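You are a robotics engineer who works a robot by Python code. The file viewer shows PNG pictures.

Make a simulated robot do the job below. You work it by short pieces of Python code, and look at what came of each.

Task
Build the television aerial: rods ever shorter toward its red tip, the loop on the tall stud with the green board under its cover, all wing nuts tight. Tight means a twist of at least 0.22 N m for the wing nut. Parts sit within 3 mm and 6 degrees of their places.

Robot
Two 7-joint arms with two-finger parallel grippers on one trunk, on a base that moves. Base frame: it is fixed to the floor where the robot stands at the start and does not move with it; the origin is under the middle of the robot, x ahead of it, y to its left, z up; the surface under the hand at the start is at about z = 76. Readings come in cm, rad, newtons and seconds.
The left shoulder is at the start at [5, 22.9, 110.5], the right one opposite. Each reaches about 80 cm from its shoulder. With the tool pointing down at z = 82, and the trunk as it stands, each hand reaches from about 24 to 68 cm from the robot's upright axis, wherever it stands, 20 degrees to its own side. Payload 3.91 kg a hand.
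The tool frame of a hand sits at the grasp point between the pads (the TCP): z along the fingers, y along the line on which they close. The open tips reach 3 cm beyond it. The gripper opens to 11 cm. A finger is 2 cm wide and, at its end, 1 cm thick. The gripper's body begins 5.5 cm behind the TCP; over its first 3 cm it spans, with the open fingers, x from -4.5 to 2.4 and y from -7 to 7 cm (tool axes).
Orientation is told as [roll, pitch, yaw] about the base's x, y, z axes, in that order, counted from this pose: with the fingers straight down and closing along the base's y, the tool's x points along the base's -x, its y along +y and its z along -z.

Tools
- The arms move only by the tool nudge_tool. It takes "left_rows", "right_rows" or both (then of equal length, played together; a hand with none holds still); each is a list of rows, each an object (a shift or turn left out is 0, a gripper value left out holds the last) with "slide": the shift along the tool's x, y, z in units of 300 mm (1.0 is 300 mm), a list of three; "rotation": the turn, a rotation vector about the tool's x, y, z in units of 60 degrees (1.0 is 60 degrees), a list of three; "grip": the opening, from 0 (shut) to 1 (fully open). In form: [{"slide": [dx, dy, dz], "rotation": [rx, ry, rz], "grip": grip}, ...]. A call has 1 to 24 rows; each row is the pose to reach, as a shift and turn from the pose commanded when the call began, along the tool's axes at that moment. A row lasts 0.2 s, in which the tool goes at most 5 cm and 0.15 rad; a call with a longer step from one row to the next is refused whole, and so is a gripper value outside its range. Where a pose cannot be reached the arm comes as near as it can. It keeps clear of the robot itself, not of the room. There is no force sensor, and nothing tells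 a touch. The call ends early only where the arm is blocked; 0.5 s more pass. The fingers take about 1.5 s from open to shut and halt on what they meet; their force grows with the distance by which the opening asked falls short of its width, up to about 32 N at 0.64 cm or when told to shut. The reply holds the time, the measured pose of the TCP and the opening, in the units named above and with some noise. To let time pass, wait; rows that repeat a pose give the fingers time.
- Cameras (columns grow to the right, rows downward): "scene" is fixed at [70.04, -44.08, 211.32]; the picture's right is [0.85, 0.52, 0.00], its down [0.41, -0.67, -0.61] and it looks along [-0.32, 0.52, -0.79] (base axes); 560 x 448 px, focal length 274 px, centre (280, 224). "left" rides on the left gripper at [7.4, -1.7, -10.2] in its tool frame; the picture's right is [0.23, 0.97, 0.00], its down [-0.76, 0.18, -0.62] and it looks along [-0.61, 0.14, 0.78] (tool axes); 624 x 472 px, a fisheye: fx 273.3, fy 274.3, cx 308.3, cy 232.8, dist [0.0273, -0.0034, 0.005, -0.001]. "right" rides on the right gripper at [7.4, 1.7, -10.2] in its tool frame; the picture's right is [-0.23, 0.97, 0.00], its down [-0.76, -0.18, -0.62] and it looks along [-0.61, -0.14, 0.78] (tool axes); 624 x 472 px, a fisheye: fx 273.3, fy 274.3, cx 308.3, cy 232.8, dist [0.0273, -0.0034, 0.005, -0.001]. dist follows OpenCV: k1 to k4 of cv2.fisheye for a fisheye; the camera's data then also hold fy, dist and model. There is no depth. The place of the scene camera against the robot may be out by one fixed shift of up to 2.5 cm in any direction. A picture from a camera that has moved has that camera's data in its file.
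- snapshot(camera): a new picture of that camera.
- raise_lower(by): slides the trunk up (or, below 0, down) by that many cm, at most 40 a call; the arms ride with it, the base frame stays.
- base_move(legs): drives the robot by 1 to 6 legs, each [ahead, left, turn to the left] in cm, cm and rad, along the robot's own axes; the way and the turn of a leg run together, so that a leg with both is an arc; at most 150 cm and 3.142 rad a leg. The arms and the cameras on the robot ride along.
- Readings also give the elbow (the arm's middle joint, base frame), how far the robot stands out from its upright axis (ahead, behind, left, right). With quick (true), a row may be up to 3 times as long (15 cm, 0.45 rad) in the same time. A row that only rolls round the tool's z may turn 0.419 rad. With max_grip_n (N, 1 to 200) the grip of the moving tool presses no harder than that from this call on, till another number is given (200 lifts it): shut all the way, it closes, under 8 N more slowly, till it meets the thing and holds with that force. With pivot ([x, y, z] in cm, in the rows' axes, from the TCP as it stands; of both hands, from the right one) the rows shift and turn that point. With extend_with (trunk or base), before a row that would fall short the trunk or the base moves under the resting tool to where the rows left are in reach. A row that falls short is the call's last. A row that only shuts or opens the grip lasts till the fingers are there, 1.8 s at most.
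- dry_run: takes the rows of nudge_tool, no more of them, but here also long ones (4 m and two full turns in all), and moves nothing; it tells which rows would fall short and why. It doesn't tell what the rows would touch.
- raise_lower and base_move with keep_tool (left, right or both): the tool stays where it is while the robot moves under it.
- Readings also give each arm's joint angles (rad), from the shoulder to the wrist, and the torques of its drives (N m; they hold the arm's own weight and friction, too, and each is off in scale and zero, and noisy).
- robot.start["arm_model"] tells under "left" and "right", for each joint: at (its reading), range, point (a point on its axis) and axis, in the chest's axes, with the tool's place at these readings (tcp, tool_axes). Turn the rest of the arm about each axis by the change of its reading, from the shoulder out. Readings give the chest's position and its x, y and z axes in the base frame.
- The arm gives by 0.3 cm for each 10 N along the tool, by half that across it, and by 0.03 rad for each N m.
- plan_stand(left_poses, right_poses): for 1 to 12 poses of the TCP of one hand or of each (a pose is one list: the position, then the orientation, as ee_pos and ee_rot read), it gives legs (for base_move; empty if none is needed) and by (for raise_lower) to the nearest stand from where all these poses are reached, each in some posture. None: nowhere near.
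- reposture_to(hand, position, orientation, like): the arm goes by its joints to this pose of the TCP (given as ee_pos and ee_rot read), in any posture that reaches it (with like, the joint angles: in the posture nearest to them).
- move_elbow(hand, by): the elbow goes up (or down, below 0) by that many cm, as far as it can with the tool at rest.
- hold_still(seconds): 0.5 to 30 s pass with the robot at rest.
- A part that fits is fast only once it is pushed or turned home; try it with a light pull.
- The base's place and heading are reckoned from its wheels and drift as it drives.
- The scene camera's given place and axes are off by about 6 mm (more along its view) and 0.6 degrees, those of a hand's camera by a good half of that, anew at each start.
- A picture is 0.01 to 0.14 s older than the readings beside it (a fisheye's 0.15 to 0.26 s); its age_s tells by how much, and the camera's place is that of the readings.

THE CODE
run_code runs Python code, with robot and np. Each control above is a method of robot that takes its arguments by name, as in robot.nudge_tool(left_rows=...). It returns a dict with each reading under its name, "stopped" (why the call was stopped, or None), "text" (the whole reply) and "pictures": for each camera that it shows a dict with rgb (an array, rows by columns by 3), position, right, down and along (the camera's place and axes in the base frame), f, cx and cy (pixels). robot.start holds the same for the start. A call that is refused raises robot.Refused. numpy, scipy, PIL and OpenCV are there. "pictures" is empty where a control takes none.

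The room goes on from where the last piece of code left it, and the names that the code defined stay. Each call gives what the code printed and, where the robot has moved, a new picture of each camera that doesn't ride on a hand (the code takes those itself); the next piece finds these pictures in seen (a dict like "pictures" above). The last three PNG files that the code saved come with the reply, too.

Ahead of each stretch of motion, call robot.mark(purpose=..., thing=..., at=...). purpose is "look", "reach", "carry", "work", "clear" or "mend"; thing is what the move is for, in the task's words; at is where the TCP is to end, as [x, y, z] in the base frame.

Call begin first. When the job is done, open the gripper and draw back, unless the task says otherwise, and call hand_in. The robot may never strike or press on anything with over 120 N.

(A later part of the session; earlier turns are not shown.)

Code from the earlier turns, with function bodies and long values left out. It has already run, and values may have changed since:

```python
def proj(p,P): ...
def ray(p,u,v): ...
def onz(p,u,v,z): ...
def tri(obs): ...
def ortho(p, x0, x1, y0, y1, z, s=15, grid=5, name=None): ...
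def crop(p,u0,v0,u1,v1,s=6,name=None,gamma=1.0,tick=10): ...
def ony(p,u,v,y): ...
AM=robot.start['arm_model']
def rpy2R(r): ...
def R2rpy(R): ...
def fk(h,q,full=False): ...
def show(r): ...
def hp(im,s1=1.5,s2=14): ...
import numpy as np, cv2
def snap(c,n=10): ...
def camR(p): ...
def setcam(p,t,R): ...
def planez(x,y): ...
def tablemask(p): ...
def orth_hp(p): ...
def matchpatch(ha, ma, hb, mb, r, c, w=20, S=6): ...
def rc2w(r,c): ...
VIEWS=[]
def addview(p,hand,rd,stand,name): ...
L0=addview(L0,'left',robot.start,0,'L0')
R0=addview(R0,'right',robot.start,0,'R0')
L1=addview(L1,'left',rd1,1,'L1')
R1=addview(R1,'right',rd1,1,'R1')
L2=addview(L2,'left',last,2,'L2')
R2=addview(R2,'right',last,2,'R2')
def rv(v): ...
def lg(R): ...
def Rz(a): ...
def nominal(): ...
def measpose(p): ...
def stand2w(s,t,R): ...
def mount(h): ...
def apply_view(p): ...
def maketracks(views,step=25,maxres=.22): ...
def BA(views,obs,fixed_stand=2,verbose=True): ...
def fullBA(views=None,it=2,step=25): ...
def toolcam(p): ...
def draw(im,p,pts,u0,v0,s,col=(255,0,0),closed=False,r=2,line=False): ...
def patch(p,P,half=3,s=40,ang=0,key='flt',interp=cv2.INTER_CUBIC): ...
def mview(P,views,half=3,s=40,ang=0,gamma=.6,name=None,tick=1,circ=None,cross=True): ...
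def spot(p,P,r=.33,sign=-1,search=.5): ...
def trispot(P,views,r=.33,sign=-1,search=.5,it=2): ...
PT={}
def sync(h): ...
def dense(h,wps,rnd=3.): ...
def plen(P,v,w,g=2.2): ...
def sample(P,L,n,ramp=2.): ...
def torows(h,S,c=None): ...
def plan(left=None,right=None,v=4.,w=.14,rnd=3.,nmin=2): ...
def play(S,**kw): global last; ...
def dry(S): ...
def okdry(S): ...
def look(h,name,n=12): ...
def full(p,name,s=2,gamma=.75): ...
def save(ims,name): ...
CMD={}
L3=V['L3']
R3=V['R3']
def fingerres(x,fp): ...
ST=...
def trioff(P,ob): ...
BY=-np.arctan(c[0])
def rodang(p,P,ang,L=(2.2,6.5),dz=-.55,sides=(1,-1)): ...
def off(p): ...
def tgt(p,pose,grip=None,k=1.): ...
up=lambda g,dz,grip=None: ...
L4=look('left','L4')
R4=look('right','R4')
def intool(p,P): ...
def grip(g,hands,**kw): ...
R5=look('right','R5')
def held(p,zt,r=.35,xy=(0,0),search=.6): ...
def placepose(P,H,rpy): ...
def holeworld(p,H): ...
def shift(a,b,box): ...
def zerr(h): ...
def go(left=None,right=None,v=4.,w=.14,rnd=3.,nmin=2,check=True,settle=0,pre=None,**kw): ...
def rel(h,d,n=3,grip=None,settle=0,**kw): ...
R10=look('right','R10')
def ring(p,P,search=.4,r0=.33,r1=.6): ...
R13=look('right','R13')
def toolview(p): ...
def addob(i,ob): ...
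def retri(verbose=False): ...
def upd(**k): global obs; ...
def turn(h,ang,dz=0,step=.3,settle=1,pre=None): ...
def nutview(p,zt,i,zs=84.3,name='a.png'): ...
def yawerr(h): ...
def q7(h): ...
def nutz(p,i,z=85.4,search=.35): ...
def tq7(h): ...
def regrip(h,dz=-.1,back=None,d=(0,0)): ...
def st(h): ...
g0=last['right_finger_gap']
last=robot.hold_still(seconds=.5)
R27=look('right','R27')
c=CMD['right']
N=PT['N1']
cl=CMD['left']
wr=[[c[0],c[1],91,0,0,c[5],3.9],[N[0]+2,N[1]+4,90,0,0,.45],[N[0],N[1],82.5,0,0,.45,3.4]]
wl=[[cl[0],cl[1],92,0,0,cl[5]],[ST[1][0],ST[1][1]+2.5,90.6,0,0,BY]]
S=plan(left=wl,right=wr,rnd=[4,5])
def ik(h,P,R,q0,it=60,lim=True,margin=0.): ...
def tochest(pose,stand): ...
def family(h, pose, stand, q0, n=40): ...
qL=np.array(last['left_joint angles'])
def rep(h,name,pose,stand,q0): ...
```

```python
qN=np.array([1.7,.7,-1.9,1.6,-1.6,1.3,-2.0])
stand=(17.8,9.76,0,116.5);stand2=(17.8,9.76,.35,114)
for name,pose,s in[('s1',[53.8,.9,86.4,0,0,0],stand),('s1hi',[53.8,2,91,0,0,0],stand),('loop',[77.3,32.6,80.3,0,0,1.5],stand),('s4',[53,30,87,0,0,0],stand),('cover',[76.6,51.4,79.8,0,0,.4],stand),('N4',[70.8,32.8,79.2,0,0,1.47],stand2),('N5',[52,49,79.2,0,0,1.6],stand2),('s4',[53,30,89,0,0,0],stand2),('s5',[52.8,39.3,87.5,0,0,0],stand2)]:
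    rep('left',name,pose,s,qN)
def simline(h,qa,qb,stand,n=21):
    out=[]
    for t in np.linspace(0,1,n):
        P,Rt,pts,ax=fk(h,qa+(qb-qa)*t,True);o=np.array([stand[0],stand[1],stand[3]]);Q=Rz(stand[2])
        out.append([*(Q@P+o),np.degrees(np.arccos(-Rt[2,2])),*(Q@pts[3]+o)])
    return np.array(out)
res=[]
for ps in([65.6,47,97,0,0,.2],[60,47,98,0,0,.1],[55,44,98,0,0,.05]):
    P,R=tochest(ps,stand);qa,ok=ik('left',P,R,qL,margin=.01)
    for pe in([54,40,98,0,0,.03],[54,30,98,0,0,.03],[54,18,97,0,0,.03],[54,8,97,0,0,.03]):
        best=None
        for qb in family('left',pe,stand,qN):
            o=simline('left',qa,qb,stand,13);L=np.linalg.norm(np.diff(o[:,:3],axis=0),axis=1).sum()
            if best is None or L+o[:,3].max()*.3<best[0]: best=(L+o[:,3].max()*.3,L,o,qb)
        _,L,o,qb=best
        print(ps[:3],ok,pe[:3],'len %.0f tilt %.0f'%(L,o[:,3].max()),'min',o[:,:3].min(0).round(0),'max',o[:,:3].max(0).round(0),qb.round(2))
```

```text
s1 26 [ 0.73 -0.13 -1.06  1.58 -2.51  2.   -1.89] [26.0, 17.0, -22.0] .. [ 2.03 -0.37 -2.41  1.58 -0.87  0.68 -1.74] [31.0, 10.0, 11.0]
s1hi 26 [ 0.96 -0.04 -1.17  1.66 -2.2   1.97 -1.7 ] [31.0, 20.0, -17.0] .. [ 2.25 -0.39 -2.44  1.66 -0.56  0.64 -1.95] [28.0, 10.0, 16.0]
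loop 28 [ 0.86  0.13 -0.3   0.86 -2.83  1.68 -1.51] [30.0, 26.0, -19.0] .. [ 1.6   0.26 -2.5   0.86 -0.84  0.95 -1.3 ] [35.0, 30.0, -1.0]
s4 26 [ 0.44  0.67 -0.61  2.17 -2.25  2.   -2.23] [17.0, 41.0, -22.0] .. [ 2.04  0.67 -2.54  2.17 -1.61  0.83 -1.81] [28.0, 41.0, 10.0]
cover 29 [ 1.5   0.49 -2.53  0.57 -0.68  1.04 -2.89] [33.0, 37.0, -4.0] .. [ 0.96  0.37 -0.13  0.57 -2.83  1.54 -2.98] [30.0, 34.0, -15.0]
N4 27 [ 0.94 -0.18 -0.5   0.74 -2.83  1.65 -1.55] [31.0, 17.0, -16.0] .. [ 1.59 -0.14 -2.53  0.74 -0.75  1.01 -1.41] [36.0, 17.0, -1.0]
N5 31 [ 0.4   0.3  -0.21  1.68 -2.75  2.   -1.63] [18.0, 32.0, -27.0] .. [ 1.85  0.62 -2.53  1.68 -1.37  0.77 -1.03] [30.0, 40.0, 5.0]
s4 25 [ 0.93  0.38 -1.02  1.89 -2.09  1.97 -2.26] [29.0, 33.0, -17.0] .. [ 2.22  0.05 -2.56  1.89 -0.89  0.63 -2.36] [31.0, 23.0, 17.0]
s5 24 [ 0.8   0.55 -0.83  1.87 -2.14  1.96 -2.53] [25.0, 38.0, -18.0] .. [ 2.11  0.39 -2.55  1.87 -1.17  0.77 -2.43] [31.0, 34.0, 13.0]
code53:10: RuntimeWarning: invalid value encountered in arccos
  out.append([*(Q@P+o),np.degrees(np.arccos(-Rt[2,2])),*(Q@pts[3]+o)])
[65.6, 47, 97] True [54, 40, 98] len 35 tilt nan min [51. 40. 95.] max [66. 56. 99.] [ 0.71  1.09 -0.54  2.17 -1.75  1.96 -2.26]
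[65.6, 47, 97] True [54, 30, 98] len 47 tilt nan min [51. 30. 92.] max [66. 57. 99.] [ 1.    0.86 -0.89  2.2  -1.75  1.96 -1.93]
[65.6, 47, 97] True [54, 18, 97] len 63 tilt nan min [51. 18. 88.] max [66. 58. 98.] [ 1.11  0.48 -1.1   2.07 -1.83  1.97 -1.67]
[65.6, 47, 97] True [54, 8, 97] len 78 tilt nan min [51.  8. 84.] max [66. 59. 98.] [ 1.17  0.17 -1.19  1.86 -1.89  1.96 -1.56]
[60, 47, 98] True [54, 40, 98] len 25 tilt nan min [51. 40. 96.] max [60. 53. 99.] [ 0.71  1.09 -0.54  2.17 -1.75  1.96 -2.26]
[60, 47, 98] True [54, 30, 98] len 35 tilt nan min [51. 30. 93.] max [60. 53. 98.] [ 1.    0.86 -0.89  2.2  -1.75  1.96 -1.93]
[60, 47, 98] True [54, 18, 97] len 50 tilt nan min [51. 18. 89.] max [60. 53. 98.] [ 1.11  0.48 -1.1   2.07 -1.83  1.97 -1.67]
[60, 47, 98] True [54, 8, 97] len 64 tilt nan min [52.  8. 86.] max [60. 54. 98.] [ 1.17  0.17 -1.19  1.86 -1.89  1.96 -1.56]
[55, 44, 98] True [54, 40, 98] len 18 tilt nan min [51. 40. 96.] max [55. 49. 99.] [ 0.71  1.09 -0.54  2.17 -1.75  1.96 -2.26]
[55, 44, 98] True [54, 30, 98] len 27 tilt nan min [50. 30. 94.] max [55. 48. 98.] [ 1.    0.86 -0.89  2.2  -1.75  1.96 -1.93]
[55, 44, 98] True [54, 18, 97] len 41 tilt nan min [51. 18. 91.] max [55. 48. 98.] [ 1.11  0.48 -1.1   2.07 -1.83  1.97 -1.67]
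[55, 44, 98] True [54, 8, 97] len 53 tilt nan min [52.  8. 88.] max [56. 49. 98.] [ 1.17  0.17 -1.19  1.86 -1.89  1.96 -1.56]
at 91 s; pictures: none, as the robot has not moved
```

```python
robot.mark(purpose='clear',thing='wing nut',at=[53.3,20.4,93.5])
grip(3.9,['right'])
last=robot.raise_lower(by=6)
for h in CMD: CMD[h][2]+=6;st(h)
print(last['chest position'],last['stopped'])
c=CMD['right'];N=PT['N1'];cl=CMD['left']
wr=[[N[0]+5,N[1]+3,91.5,0,0,.37],[N[0],N[1],82.5,0,0,.37,3.4]]
wl=[[cl[0]-1,cl[1]-.3,93,0,0,cl[5]],[56,44,98,0,0,.05]]
S=plan(left=wl,right=wr,rnd=6);dry(S)
qa,_=ik('left',*tochest([56,44,98,0,0,.05],stand),qL,margin=.01)
for qb in family('left',[54,32,98,0,0,.03],stand,qN)[::3]:
    o=simline('left',qa,qb,stand,13);print(qb.round(2),'tilt %.0f'%np.nanmax(o[:,3]),o[:,:3].min(0).round(0),o[:,:3].max(0).round(0),'elbow',o[-1,4:].round(0))
```

```text
R t 91.7 [53.48, 20.08, 87.48] yaw 0.41 err [ 0.12 -0.24 -0.14] [0.003, 0.0, -0.001] gap 3.94 q7 -1.901 tq [17.89, -0.36, 7.26, 0.73, 0.16, 0.02, -0.07]
L t 93.0 [65.57, 47.03, 86.27] yaw 0.21 err [ 0.05 -0.09 -0.1 ] [0.002, 0.0, 0.001] gap 2.47 q7 -2.517 tq [12.71, 3.31, 4.62, -1.85, 0.13, 0.1, -0.01]
R t 93.0 [53.24, 20.31, 93.51] yaw 0.41 err [-0.12 -0.01 -0.11] [0.002, 0.002, -0.001] gap 3.94 q7 -1.901 tq [17.64, -0.22, 7.48, 1.13, 0.25, 0.07, -0.07]
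[17.9, 9.81, 116.67] None
dry left 12 every row is in reach
dry right 12 every row is in reach
[ 0.93  0.9  -0.8   2.2  -1.76  1.98 -2.  ] tilt 10 [50. 32. 94.] [56. 49. 98.] elbow [ 40.  56. 105.]
[ 1.13  0.98 -1.04  2.2  -1.68  1.83 -1.97] tilt 11 [51. 32. 95.] [56. 49. 98.] elbow [ 40.  58. 109.]
[ 1.34  1.03 -1.29  2.2  -1.62  1.71 -1.96] tilt 13 [51. 32. 95.] [56. 49. 99.] elbow [ 40.  58. 113.]
[ 1.56  1.05 -1.54  2.2  -1.56  1.59 -1.96] tilt 16 [51. 32. 95.] [56. 50. 99.] elbow [ 40.  59. 116.]
[ 1.78  1.04 -1.79  2.2  -1.51  1.48 -1.97] tilt 19 [51. 32. 95.] [56. 50. 99.] elbow [ 40.  58. 120.]
[ 2.    1.   -2.04  2.2  -1.45  1.35 -1.98] tilt 23 [52. 31. 95.] [56. 49. 99.] elbow [ 40.  58. 123.]
[ 2.2   0.92 -2.28  2.2  -1.37  1.21 -2.  ] tilt 28 [52. 29. 94.] [56. 49. 99.] elbow [ 40.  56. 127.]
[ 2.37  0.8  -2.5   2.2  -1.27  1.05 -2.05] tilt 34 [52. 26. 94.] [56. 49. 98.] elbow [ 40.  54. 131.]
at 93 s; pictures: scene
```

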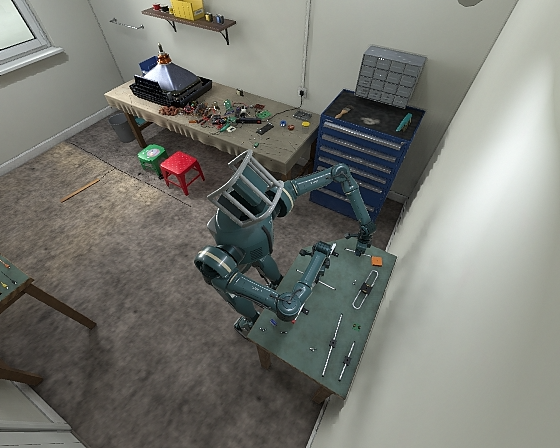

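```python
robot.mark(purpose='reach',thing='wing nut (right hand); the left carries the shortest rod',at=[*N[:2],79.3])
go(left=wl,right=wr,rnd=6,settle=0)
robot.mark(purpose='carry',thing='shortest rod',at=[*ST[1][:2],86.4])
last=robot.reposture_to(hand='left',position=[54,32,98],orientation=[0,0,.03],like=[1.45,1.04,-1.42,2.2,-1.59,1.65,-1.96])
print(last['text'])
CMD['left'][:6]=[54,32,98,0,0,.03];st('left');st('right')
R28=look('right','R28');L5=look('left','L5');upd()
full(R28,'a.png');full(L5,'b.png')
```

```text
L t 96.0 [56.14, 43.9, 98.07] yaw 0.05 err [ 0.14 -0.1   0.07] [-0.003, -0.003, -0.0] gap 2.47 q7 -2.442 tq [7.44, 7.72, 5.39, -1.92, 0.09, -0.04, -0.02]
R t 96.0 [43.07, -12.77, 82.24] yaw 0.37 err [ 0.18 -0.25 -0.26] [0.004, -0.0, 0.002] gap 3.46 q7 -2.107 tq [9.71, 1.8, 4.87, 3.62, 0.21, 0.06, -0.13]
time_s: 100.8
left_ee_pos: [54.11, 32.08, 98.01]
left_ee_rot: [0.0, -0.001, 0.029]
left_finger_gap: 2.47
left_joint angles: [1.412, 1.04, -1.377, 2.203, -1.602, 1.663, -1.96]
left_joint torques: [8.74, 1.67, 6.16, 0.4, 0.11, 0.01, 0.03]
left_elbow: [39.98, 58.3, 114.06]
right_ee_pos: [43.09, -12.75, 82.26]
right_ee_rot: [0.004, -0.002, 0.372]
right_finger_gap: 3.46
right_joint angles: [1.293, 1.129, -1.983, 2.421, -2.175, 1.244, -2.094]
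right_joint torques: [9.22, 1.71, 4.51, 3.94, 0.16, 0.02, -0.08]
right_elbow: [37.0, -40.45, 111.69]
trunk travel left (down, up): [-38.5, 11.8]
robot x, y, heading: [17.88, 9.74, 0.0]
stands out: [40.7, 29.5, 54.9, 56.4]
chest position: [17.88, 9.8, 116.7]
chest axes: [[1.0, 0.001, 0.0], [-0.001, 1.0, -0.0001], [0.0, 0.0001, 1.0]]
L t 100.8 [54.11, 32.08, 98.01] yaw 0.03 err [0.11 0.08 0.01] [0.0, -0.001, -0.001] gap 2.47 q7 -1.96 tq [8.74, 1.67, 6.16, 0.4, 0.11, 0.01, 0.03]
R t 100.8 [43.09, -12.75, 82.26] yaw 0.37 err [ 0.2  -0.23 -0.24] [0.004, -0.0, 0.002] gap 3.46 q7 -2.094 tq [9.22, 1.71, 4.51, 3.94, 0.16, 0.02, -0.08]
obs 2731 median err 0.6 plane [76.0019, 0.0012, -0.0001] sd 0.065 d rms [0.0368, 0.0567, 0.0555, 0.0007, 0.0006, 0.001]
L [0.0858, -0.1966, -0.0575, 0.0027, -0.0022, 0.0013] [0.0288, 0.0196, 0.061, 0.0007, 0.0008, 0.0009]
R [0.2165, -0.0742, 0.0032, 0.0017, -0.0038, 0.0023] [0.0217, 0.0139, 0.0581, 0.0004, 0.0004, 0.0009]
{0: [-0.0415, 0.0785, -0.0004], 1: [-0.0566, -0.04, -0.0002]}
at 101 s; pictures: scene, a.png, b.png
```

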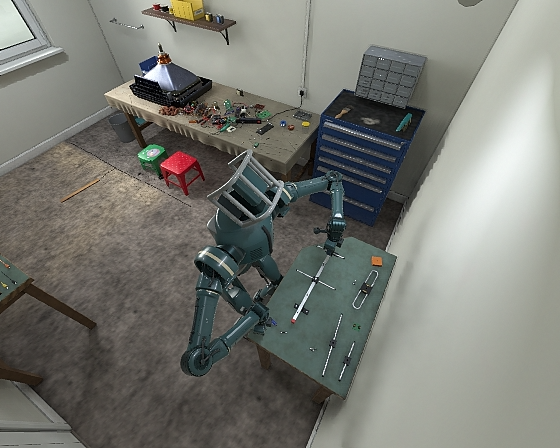

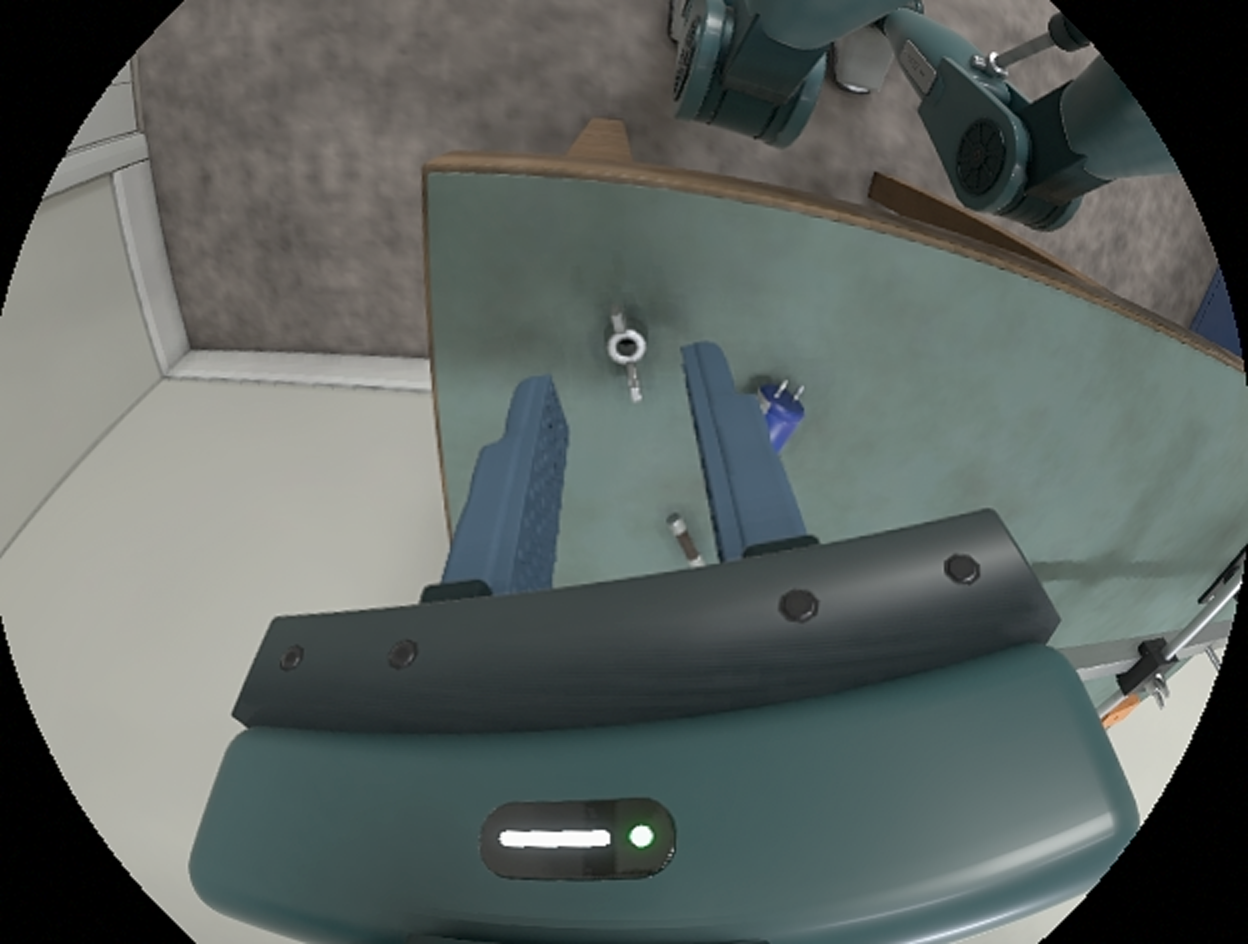

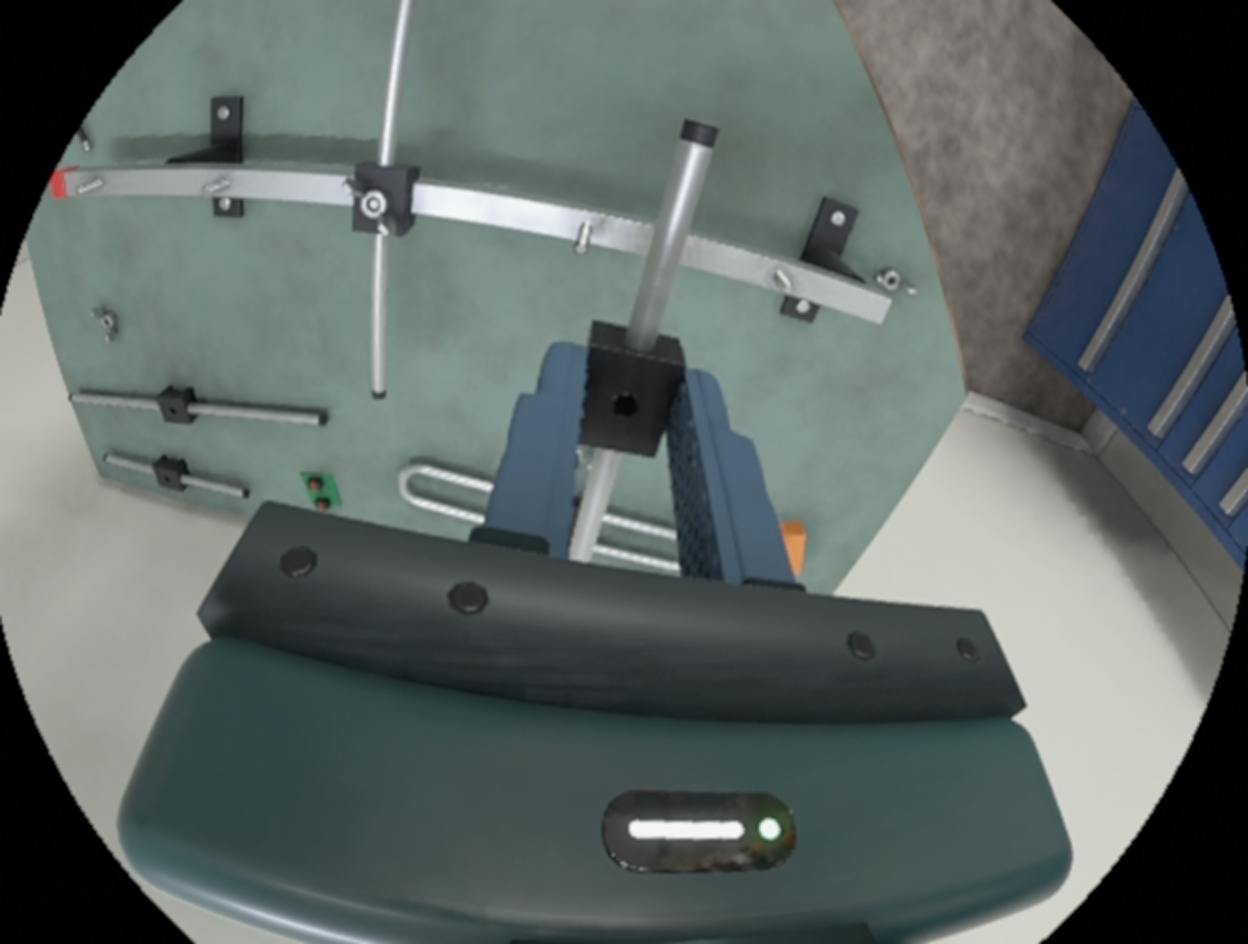

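```python
def findnut(n,p,olds):
    X,e=trispot(PT[n],olds+[p],r=.31,search=.3);N=ring(p,X)[0];print(n,X,N,e,'table',planez(*N[:2]).round(2));PT[n]=N;return N
N=findnut('N1',R28,[R0,R1,R2,R5]);print(off(R28).round(3).tolist())
HD,q2=held(L5,2.27);print('D hole in tool',HD,rodang(q2,HD*[-1,1,-1],0,(2.2,6.5),sides=(-1,)))
print('D depth from L4',intool(L4,[*PT['D'][:2],planez(*PT['D'][:2])+1.92]),planez(*PT['D'][:2]))
for n,vs in[('A',[R0,R1,R2,L1,L2,R13,L5]),('B',[R0,R1,R2,R3,R4]),('C',[R0,R1,R2,L2,L5]),('loop',[R0,R1,R2,L1,L2,L3,L4]),('cover',[R0,R1,R2,L1,L2])]:
    PT[n],e=trispot(PT[n],vs,r=.35,search=.4);print(n,PT[n],PT[n][2]-planez(*PT[n][:2]))
save(np.hstack([mview(N+[0,0,dz],[R28],2,100,ang=.37,tick=.5,gamma=.8) for dz in(0,.8)]+[mview(HD*[-1,1,-1],[q2],2,100,tick=.5)]),'a.png')
g=[N[0]-.08,N[1]+.1,N[2]+2.43+.15,0,0,.37,2.4]
wl=[[ST[1][0],ST[1][1]+9,92.5,0,0,BY],[ST[1][0],ST[1][1]+2.5,90.6,0,0,BY]]
S=plan(left=wl,right=[up(g,1.5),g],rnd=4);dry(S);okdry(S)
```

```text
N1 [ 42.88 -12.54  76.75] [ 42.87 -12.55  76.75] [[-0.0, -0.01], [-0.01, -0.01], [-0.01, 0.03], [-0.0, 0.02], [0.01, -0.0]] table 75.98
[0.113, -0.177, -0.255, 0.003, -0.002, 0.002]
D hole in tool [-0.2   0.    2.27] (np.float64(-0.0017072993838656205), np.float64(-0.02635769560400567), 15, np.float64(0.005909533345870749))
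D depth from L4 [ 0.01 -0.03  2.31] 76.00517191954553
A [73.94 -1.   77.89] 1.8645771561619995
B [ 57.86 -13.52  77.93] 1.9303400778705253
C [82.4  -4.35 77.94] 1.9110226070223746
loop [77.36 32.6  77.9 ] 1.882350541019278
cover [76.68 51.56 77.66] 1.641994054659861
dry left 9 every row is in reach
dry right 9 every row is in reach
at 101 s; pictures: scene, a.png
```

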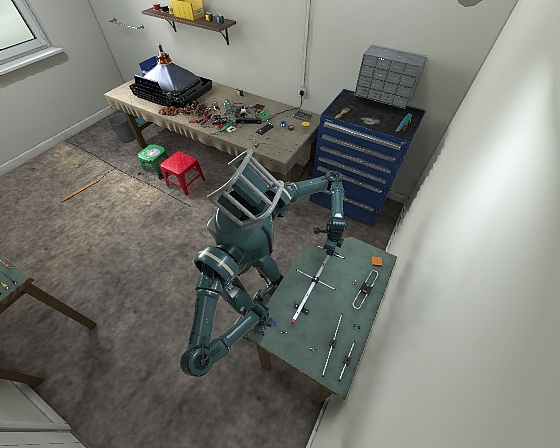

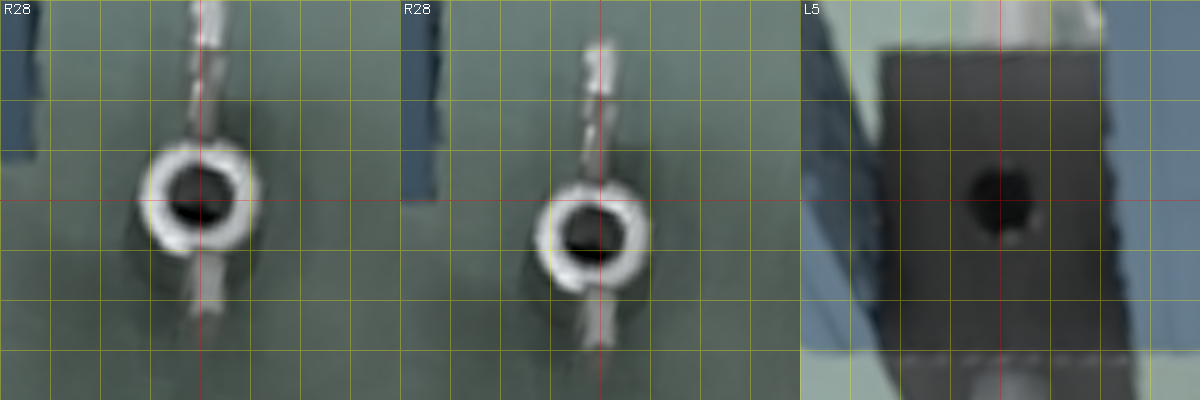

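```python
robot.mark(purpose='carry',thing='shortest rod (left hand); the right reaches a wing nut',at=[*ST[1][:2],86.4])
go(left=wl,right=[up(g,1.5),g],rnd=4,settle=2)
R29=look('right','R29');L6=look('left','L6');upd()
N=findnut('N1',R29,[R0,R1,R2,R5,R28]);print(intool(R29,N),off(R29).round(3).tolist(),off(L6).round(3).tolist())
save([crop(R29,200,120,440,260,s=4,gamma=.7,tick=20),np.hstack([mview(ST[1],[L6,R10,R3],.8,150,tick=.2,gamma=1,circ=[.21]),mview(ST[2],[L6,R13],.8,150,tick=.2,gamma=1,circ=[.21])])],'a.png');full(L6,'b.png')
```

```text
L t 103.0 [53.8, 3.62, 90.91] yaw 0.03 err [-0.01  0.22  0.31] [0.0, -0.001, -0.0] gap 2.47 q7 -1.506 tq [11.47, -0.73, 6.25, 1.54, -0.04, -0.09, 0.04]
R t 103.0 [42.87, -12.64, 79.3] yaw 0.37 err [ 0.08 -0.19 -0.03] [0.003, -0.001, 0.004] gap 2.5 q7 -2.077 tq [8.73, 1.98, 4.38, 3.59, 0.13, -0.02, -0.06]
obs 2881 median err 0.63 plane [76.0253, 0.001, -0.0001] sd 0.063 d rms [0.0389, 0.0575, 0.0573, 0.0007, 0.0006, 0.001]
L [0.1064, -0.2184, -0.0765, 0.0022, -0.0025, 0.0012] [0.0273, 0.0176, 0.06, 0.0006, 0.0007, 0.0008]
R [0.2126, -0.072, -0.0067, 0.0019, -0.0037, 0.0022] [0.0215, 0.0136, 0.058, 0.0004, 0.0004, 0.0008]
{0: [-0.0312, 0.0834, -0.0005], 1: [-0.0514, -0.0385, -0.0002]}
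N1 [ 42.89 -12.53  76.77] [ 42.87 -12.54  76.77] [[-0.0, -0.01], [-0.01, -0.01], [-0.01, 0.03], [-0.0, 0.0], [0.01, -0.0], [-0.01, -0.0]] table 76.01
[-0.02  0.07  2.48] [0.08, -0.17, -0.09, 0.002, -0.002, 0.003] [0.009, 0.151, 0.12, 0.001, 0.0, 0.0]
at 103 s; pictures: scene, a.png, b.png
```

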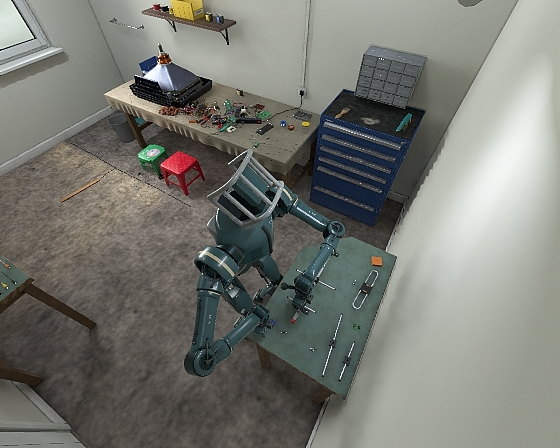

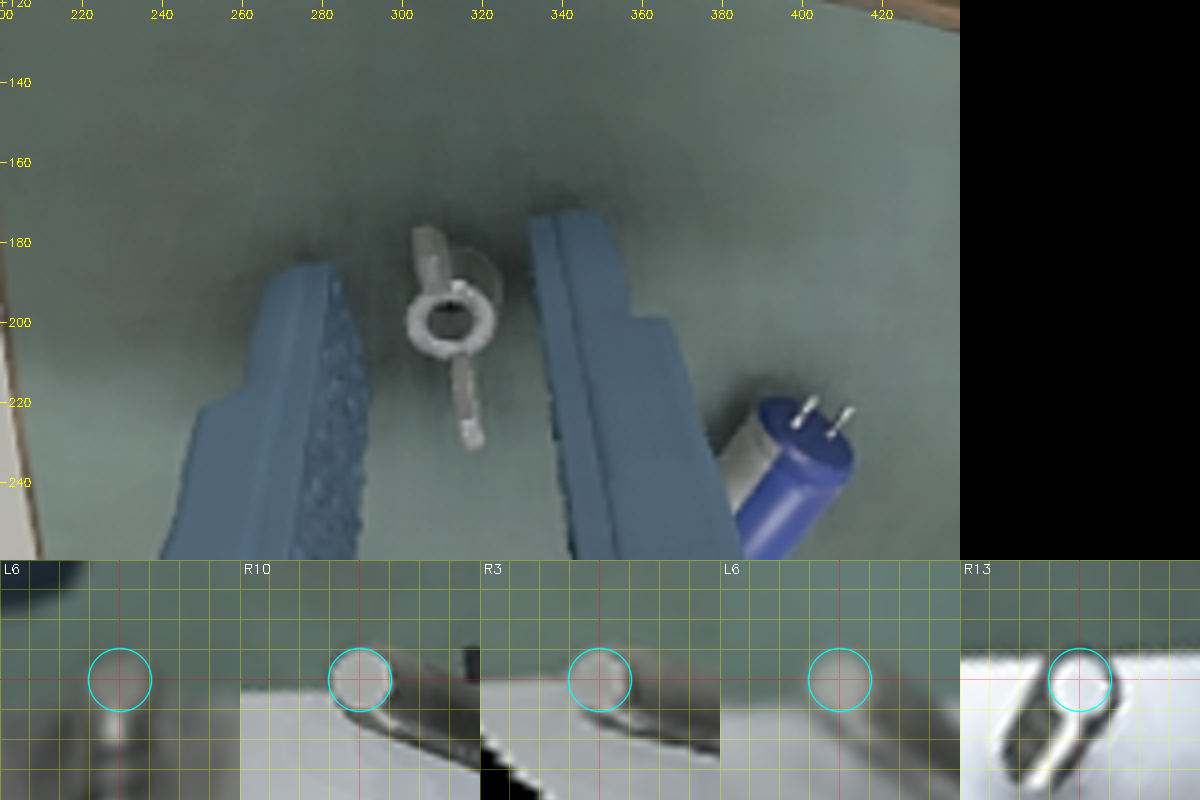

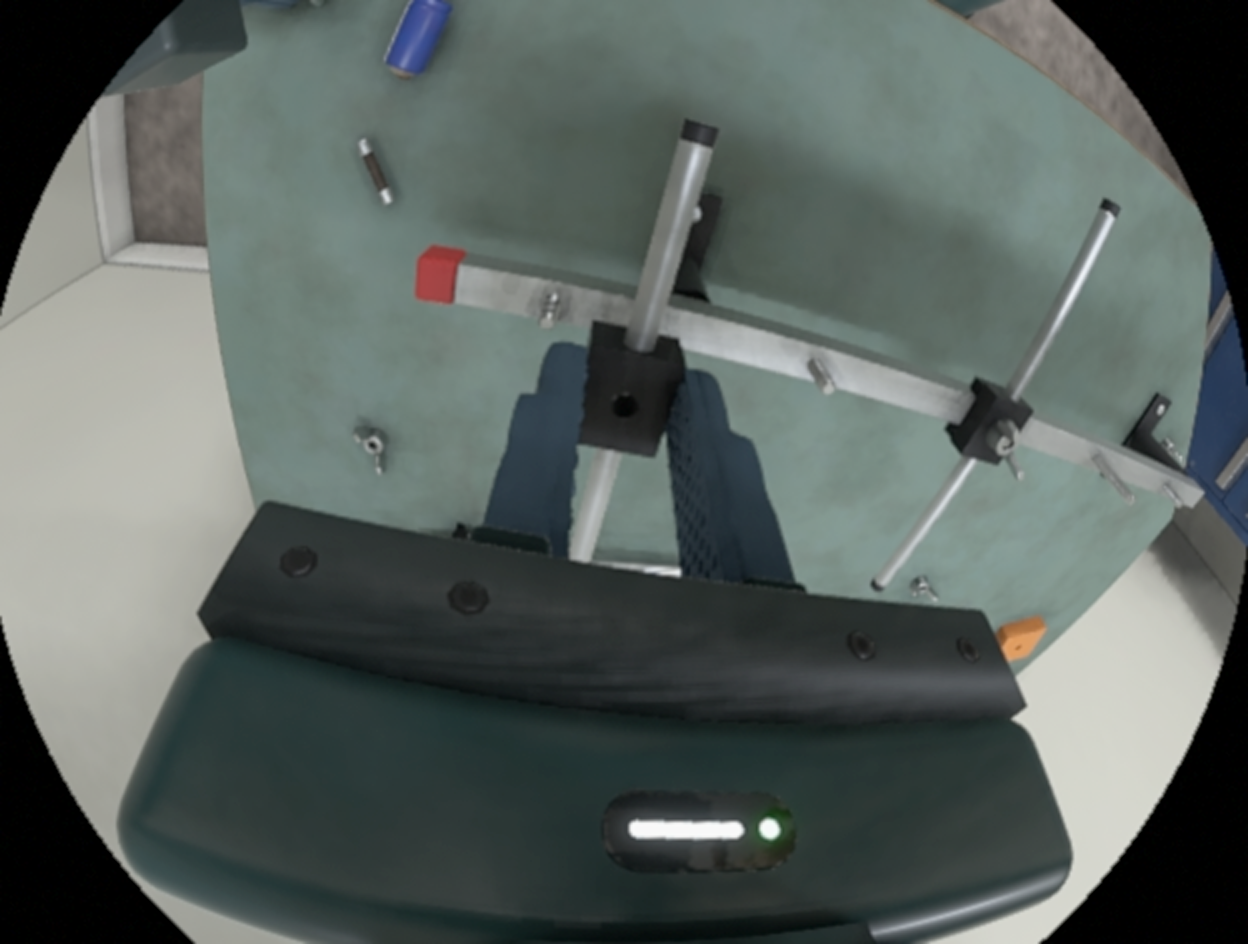

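```python
HD,q2=held(L6,2.32);print(HD)
g=list(placepose([*ST[1][:2],86.45],HD,[0,0,BY])-np.array([.0,.05,.03,0,0,0]))+[0]
S=plan(left=[up(g,1.2),g],v=1.5,rnd=1);okdry(S)
s=S['left'];s=np.vstack([s,s[-1:],s[-1:]]);r=np.repeat(CMD['right'][None],len(s),0);r[:,6]=0
play({'left':s,'right':r})
L7=look('left','L7');R30=look('right','R30');upd()
HD,q2=held(L7,2.32);e=holeworld(L7,HD)-ST[1];print(HD,e,off(L7).round(3).tolist())
save([np.hstack([crop(L7,230,120,400,260,s=4,gamma=.7,tick=20),crop(R30,240,120,380,260,s=4,gamma=.7,tick=20)]),np.hstack([mview(ST[2],[L7,L6],.8,150,tick=.2,gamma=1,circ=[.21]),mview([0,0,-2.48],[toolview(R30)],.8,150,tick=.2,circ=[.33,.6])])],'a.png')
```

```text
[-0.25 -0.01  2.32]
L t 104.5 [53.42, 0.88, 88.62] yaw 0.03 err [-0.14  0.01 -0.12] [0.0, -0.001, -0.0] gap 2.47 q7 -1.504 tq [12.08, -0.58, 6.52, 1.57, 0.15, 0.03, 0.0]
R t 104.5 [42.87, -12.64, 79.29] yaw 0.37 err [ 0.08 -0.19 -0.04] [0.003, -0.001, 0.002] gap 1.24 q7 -2.077 tq [9.54, 2.33, 4.57, 3.8, 0.17, -0.02, -0.1]
obs 3016 median err 0.64 plane [76.029, 0.0011, -0.0001] sd 0.062 d rms [0.041, 0.0544, 0.0559, 0.0007, 0.0006, 0.0009]
L [0.0971, -0.2327, -0.0508, 0.0026, -0.0026, 0.0015] [0.0264, 0.0165, 0.0594, 0.0006, 0.0006, 0.0008]
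R [0.2092, -0.0697, -0.0045, 0.0021, -0.0035, 0.0024] [0.0214, 0.0133, 0.0578, 0.0004, 0.0004, 0.0007]
{0: [-0.0339, 0.0921, -0.0005], 1: [-0.0552, -0.0347, -0.0002]}
[-0.24  0.    2.32] [-0.09  0.08  1.45] [-0.086, 0.114, -0.064, -0.001, -0.001, -0.001]
at 105 s; pictures: scene, a.png
```

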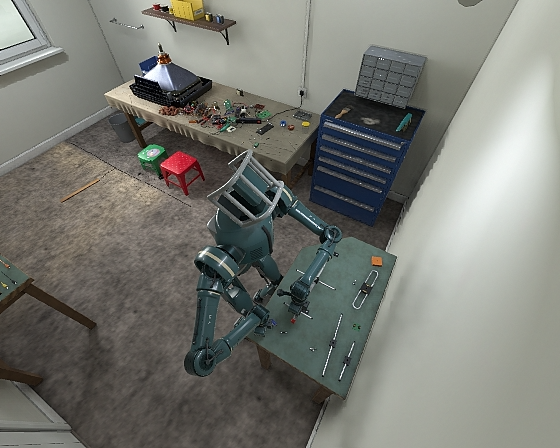

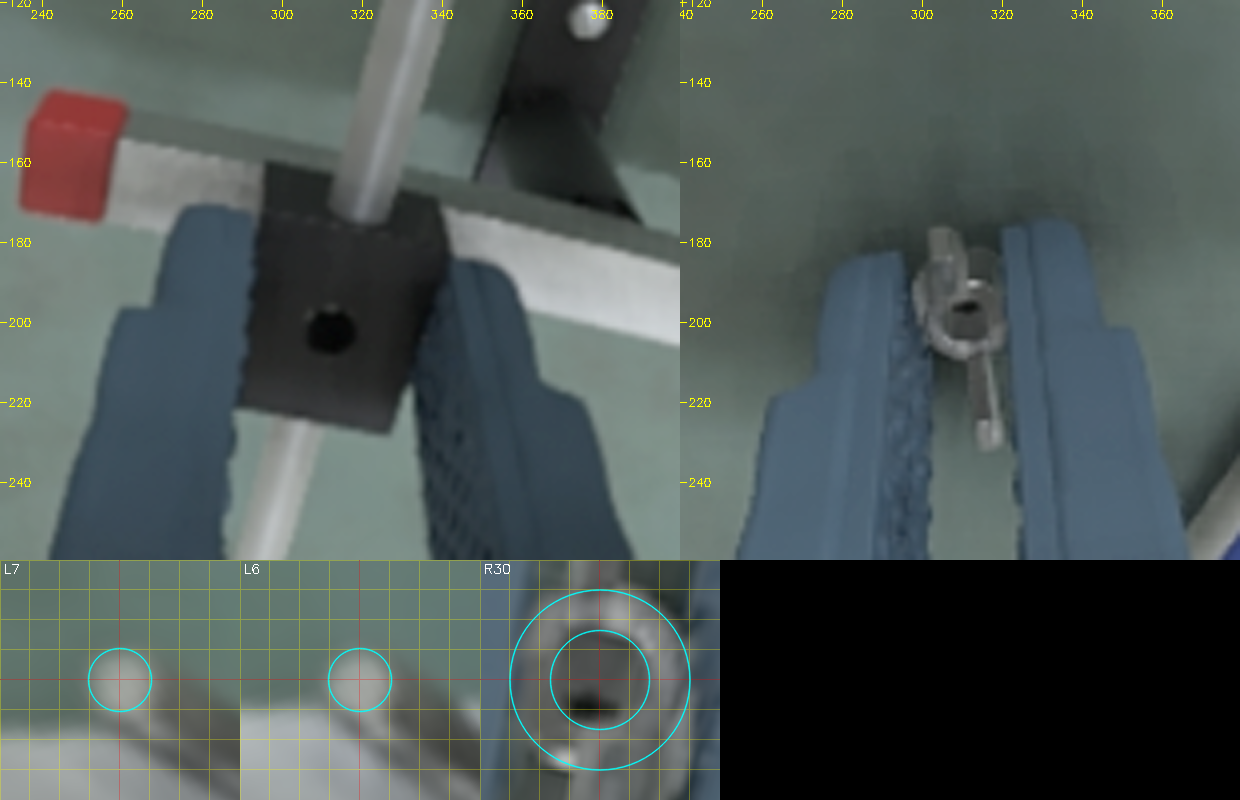

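```python
cnt={'left':7,'right':30}
def nlook(h,n=12):
    cnt[h]+=1;p=look(h,h[0].upper()+str(cnt[h]),n);return p
def drop(*names): VIEWS[:]=[p for p in VIEWS if p['name'] not in names]
import io,contextlib
def qupd():
    with contextlib.redirect_stdout(io.StringIO()): upd()
rel('left',[.09,-.08,-.15],2,settle=2)
p=nlook('left');qupd();HD,q2=held(p,2.32);e=holeworld(p,HD)-ST[1];print(p['name'],e)
if np.hypot(*e[:2])<.08:
    z0=zerr('left')
    rel('left',[-e[0]*.7,-e[1]*.7,-.8],3)
    if zerr('left')-z0<.25:
        rel('left',[0,0,-(ST[1][2]+e[2]-.8-84.13)-.08],4,settle=2)
    p=nlook('left');qupd();print(p['name'],holeworld(p,HD),off(p).round(3).tolist())
    save(crop(p,200,120,440,260,s=5,gamma=.7,tick=20),'a.png')
```

```text
L t 105.4 [53.66, 0.89, 88.54] yaw 0.03 err [ 0.01  0.1  -0.05] [0.0, -0.001, -0.0] gap 2.47 q7 -1.513 tq [11.96, -1.64, 6.72, 1.53, -0.02, -0.02, 0.06]
L8 [0.09 0.02 1.22]
at 105 s; pictures: scene
```

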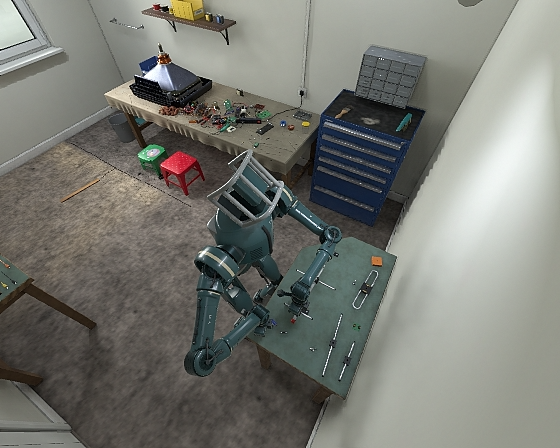

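```python
z0=zerr('left')
rel('left',[-.05,-.01,-.75],3)
if zerr('left')-z0<.25:
    rel('left',[0,0,-(ST[1][2]+e[2]-.75-84.13)-.08],4,settle=2)
p=nlook('left');drop('L8');qupd();print(p['name'],holeworld(p,HD),off(p).round(3).tolist())
save(crop(p,200,120,440,260,s=5,gamma=.7,tick=20),'a.png')
```

```text
L t 106.3 [53.61, 0.84, 87.99] yaw 0.03 err [0.01 0.06 0.15] [0.0, -0.001, -0.0] gap 2.47 q7 -1.513 tq [11.73, -0.83, 6.28, 1.72, -0.05, -0.08, 0.09]
L t 107.6 [53.68, 0.9, 86.59] yaw 0.03 err [0.08 0.12 0.08] [0.002, 0.002, -0.0] gap 2.47 q7 -1.524 tq [11.76, -0.32, 5.51, 0.38, -0.79, -0.6, 0.05]
L9 [53.84  0.84 84.27] [-0.002, 0.054, 0.084, 0.001, 0.002, -0.001]
at 108 s; pictures: scene, a.png
```

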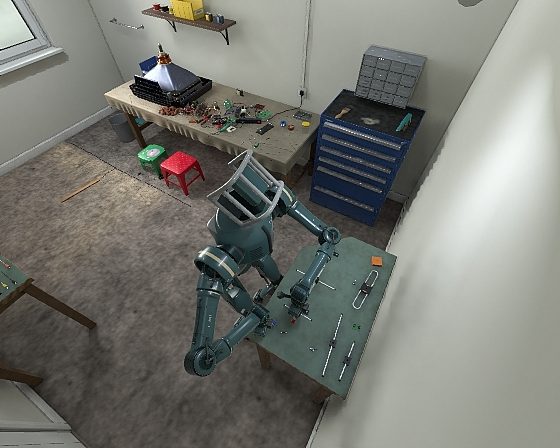

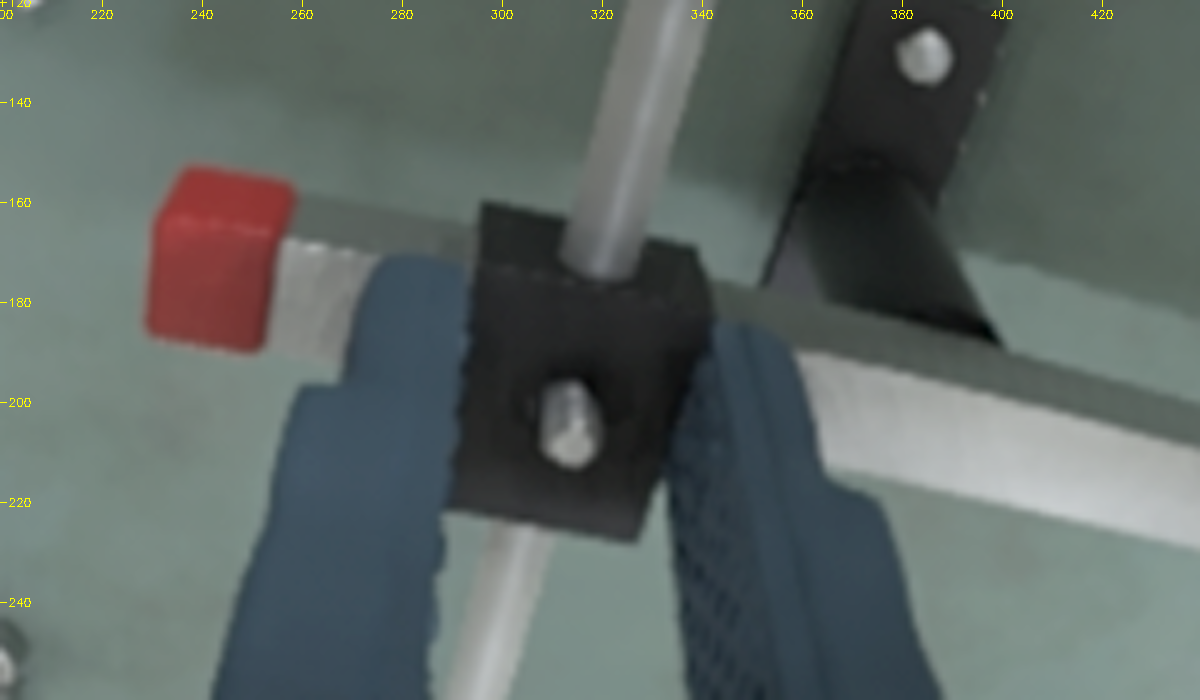

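```python
robot.mark(purpose='clear',thing='shortest rod',at=[53.6,.9,91])
grip(3.9,['left'])
c=CMD['left'];cr=CMD['right'];P=PT['loop']
wl=[[c[0],c[1],92,0,0,c[5],3.9],[P[0]-3,P[1]-3,90,0,0,1.4,7],[P[0],P[1],85,0,0,1.5,7]]
wr=[[cr[0]+.5,cr[1]+.3,84,0,0,cr[5]],[48,-8,90.5,0,0,.6],[ST[1][0],ST[1][1],90.8,0,0,1.0]]
S=plan(left=wl,right=wr,rnd=[3,5]);print(len(S['left']),np.linalg.norm(S['left'][:,:3]-S['right'][:,:3],axis=1).round(0));okdry(S)
robot.mark(purpose='carry',thing='wing nut (right hand); the left reaches the loop',at=[*ST[1][:2],88])
go(left=wl,right=wr,rnd=[3,5],settle=2)
pl=nlook('left');pr=nlook('right');drop('R29','R16','R12','R25','R6');upd()
print(pl['name'],pr['name'],off(pl).round(3).tolist(),off(pr).round(3).tolist())
full(pl,'b.png')
save([crop(pr,200,90,440,260,s=5,gamma=.7,tick=20),np.hstack([mview([0,0,-2.5],[toolview(pr)],2,100,tick=.5,gamma=.8,circ=[.33,.6]),mview(ST[1],[pr],1,200,tick=.2,gamma=.8,circ=[.21]),mview([*ST[1][:2],84.14],[pr],2,100,ang=BY,tick=.5,gamma=.6)])],'a.png')
```

```text
L t 108.4 [53.67, 0.97, 86.27] yaw 0.03 err [ 0.07  0.19 -0.24] [0.002, 0.002, -0.0] gap 3.88 q7 -1.525 tq [11.45, -1.0, 5.99, 1.89, 0.0, -0.09, 0.05]
14 [19. 20. 22. 24. 26. 28. 30. 31. 33. 35. 37. 39. 40. 40.]
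L t 111.8 [77.46, 32.52, 84.91] yaw 1.5 err [ 0.1  -0.08 -0.09] [-0.002, 0.003, -0.003] gap 6.99 q7 -1.162 tq [15.94, 1.91, 4.9, 1.41, 0.0, -0.11, 0.08]
R t 111.8 [53.78, 1.07, 90.72] yaw 1.0 err [-0.03  0.16 -0.08] [-0.001, -0.001, -0.004] gap 1.23 q7 -2.634 tq [15.93, 0.94, 6.95, 1.17, 0.15, -0.02, -0.2]
obs 2865 median err 0.65 plane [76.0422, 0.001, -0.0002] sd 0.061 d rms [0.0395, 0.0498, 0.0526, 0.0006, 0.0006, 0.001]
L [0.0983, -0.21, -0.0305, 0.0029, -0.0027, 0.0018] [0.0259, 0.0151, 0.0591, 0.0005, 0.0006, 0.0008]
R [0.1989, -0.0715, -0.0173, 0.002, -0.0037, 0.0028] [0.0229, 0.0139, 0.0582, 0.0004, 0.0004, 0.0007]
{0: [-0.0301, 0.1032, -0.0007], 1: [-0.0518, -0.0332, 0.0]}
L10 R31 [0.088, -0.014, -0.148, 0.002, 0.002, -0.003] [-0.098, 0.047, -0.14, -0.0, 0.001, -0.004]
at 112 s; pictures: scene, b.png, a.png
```

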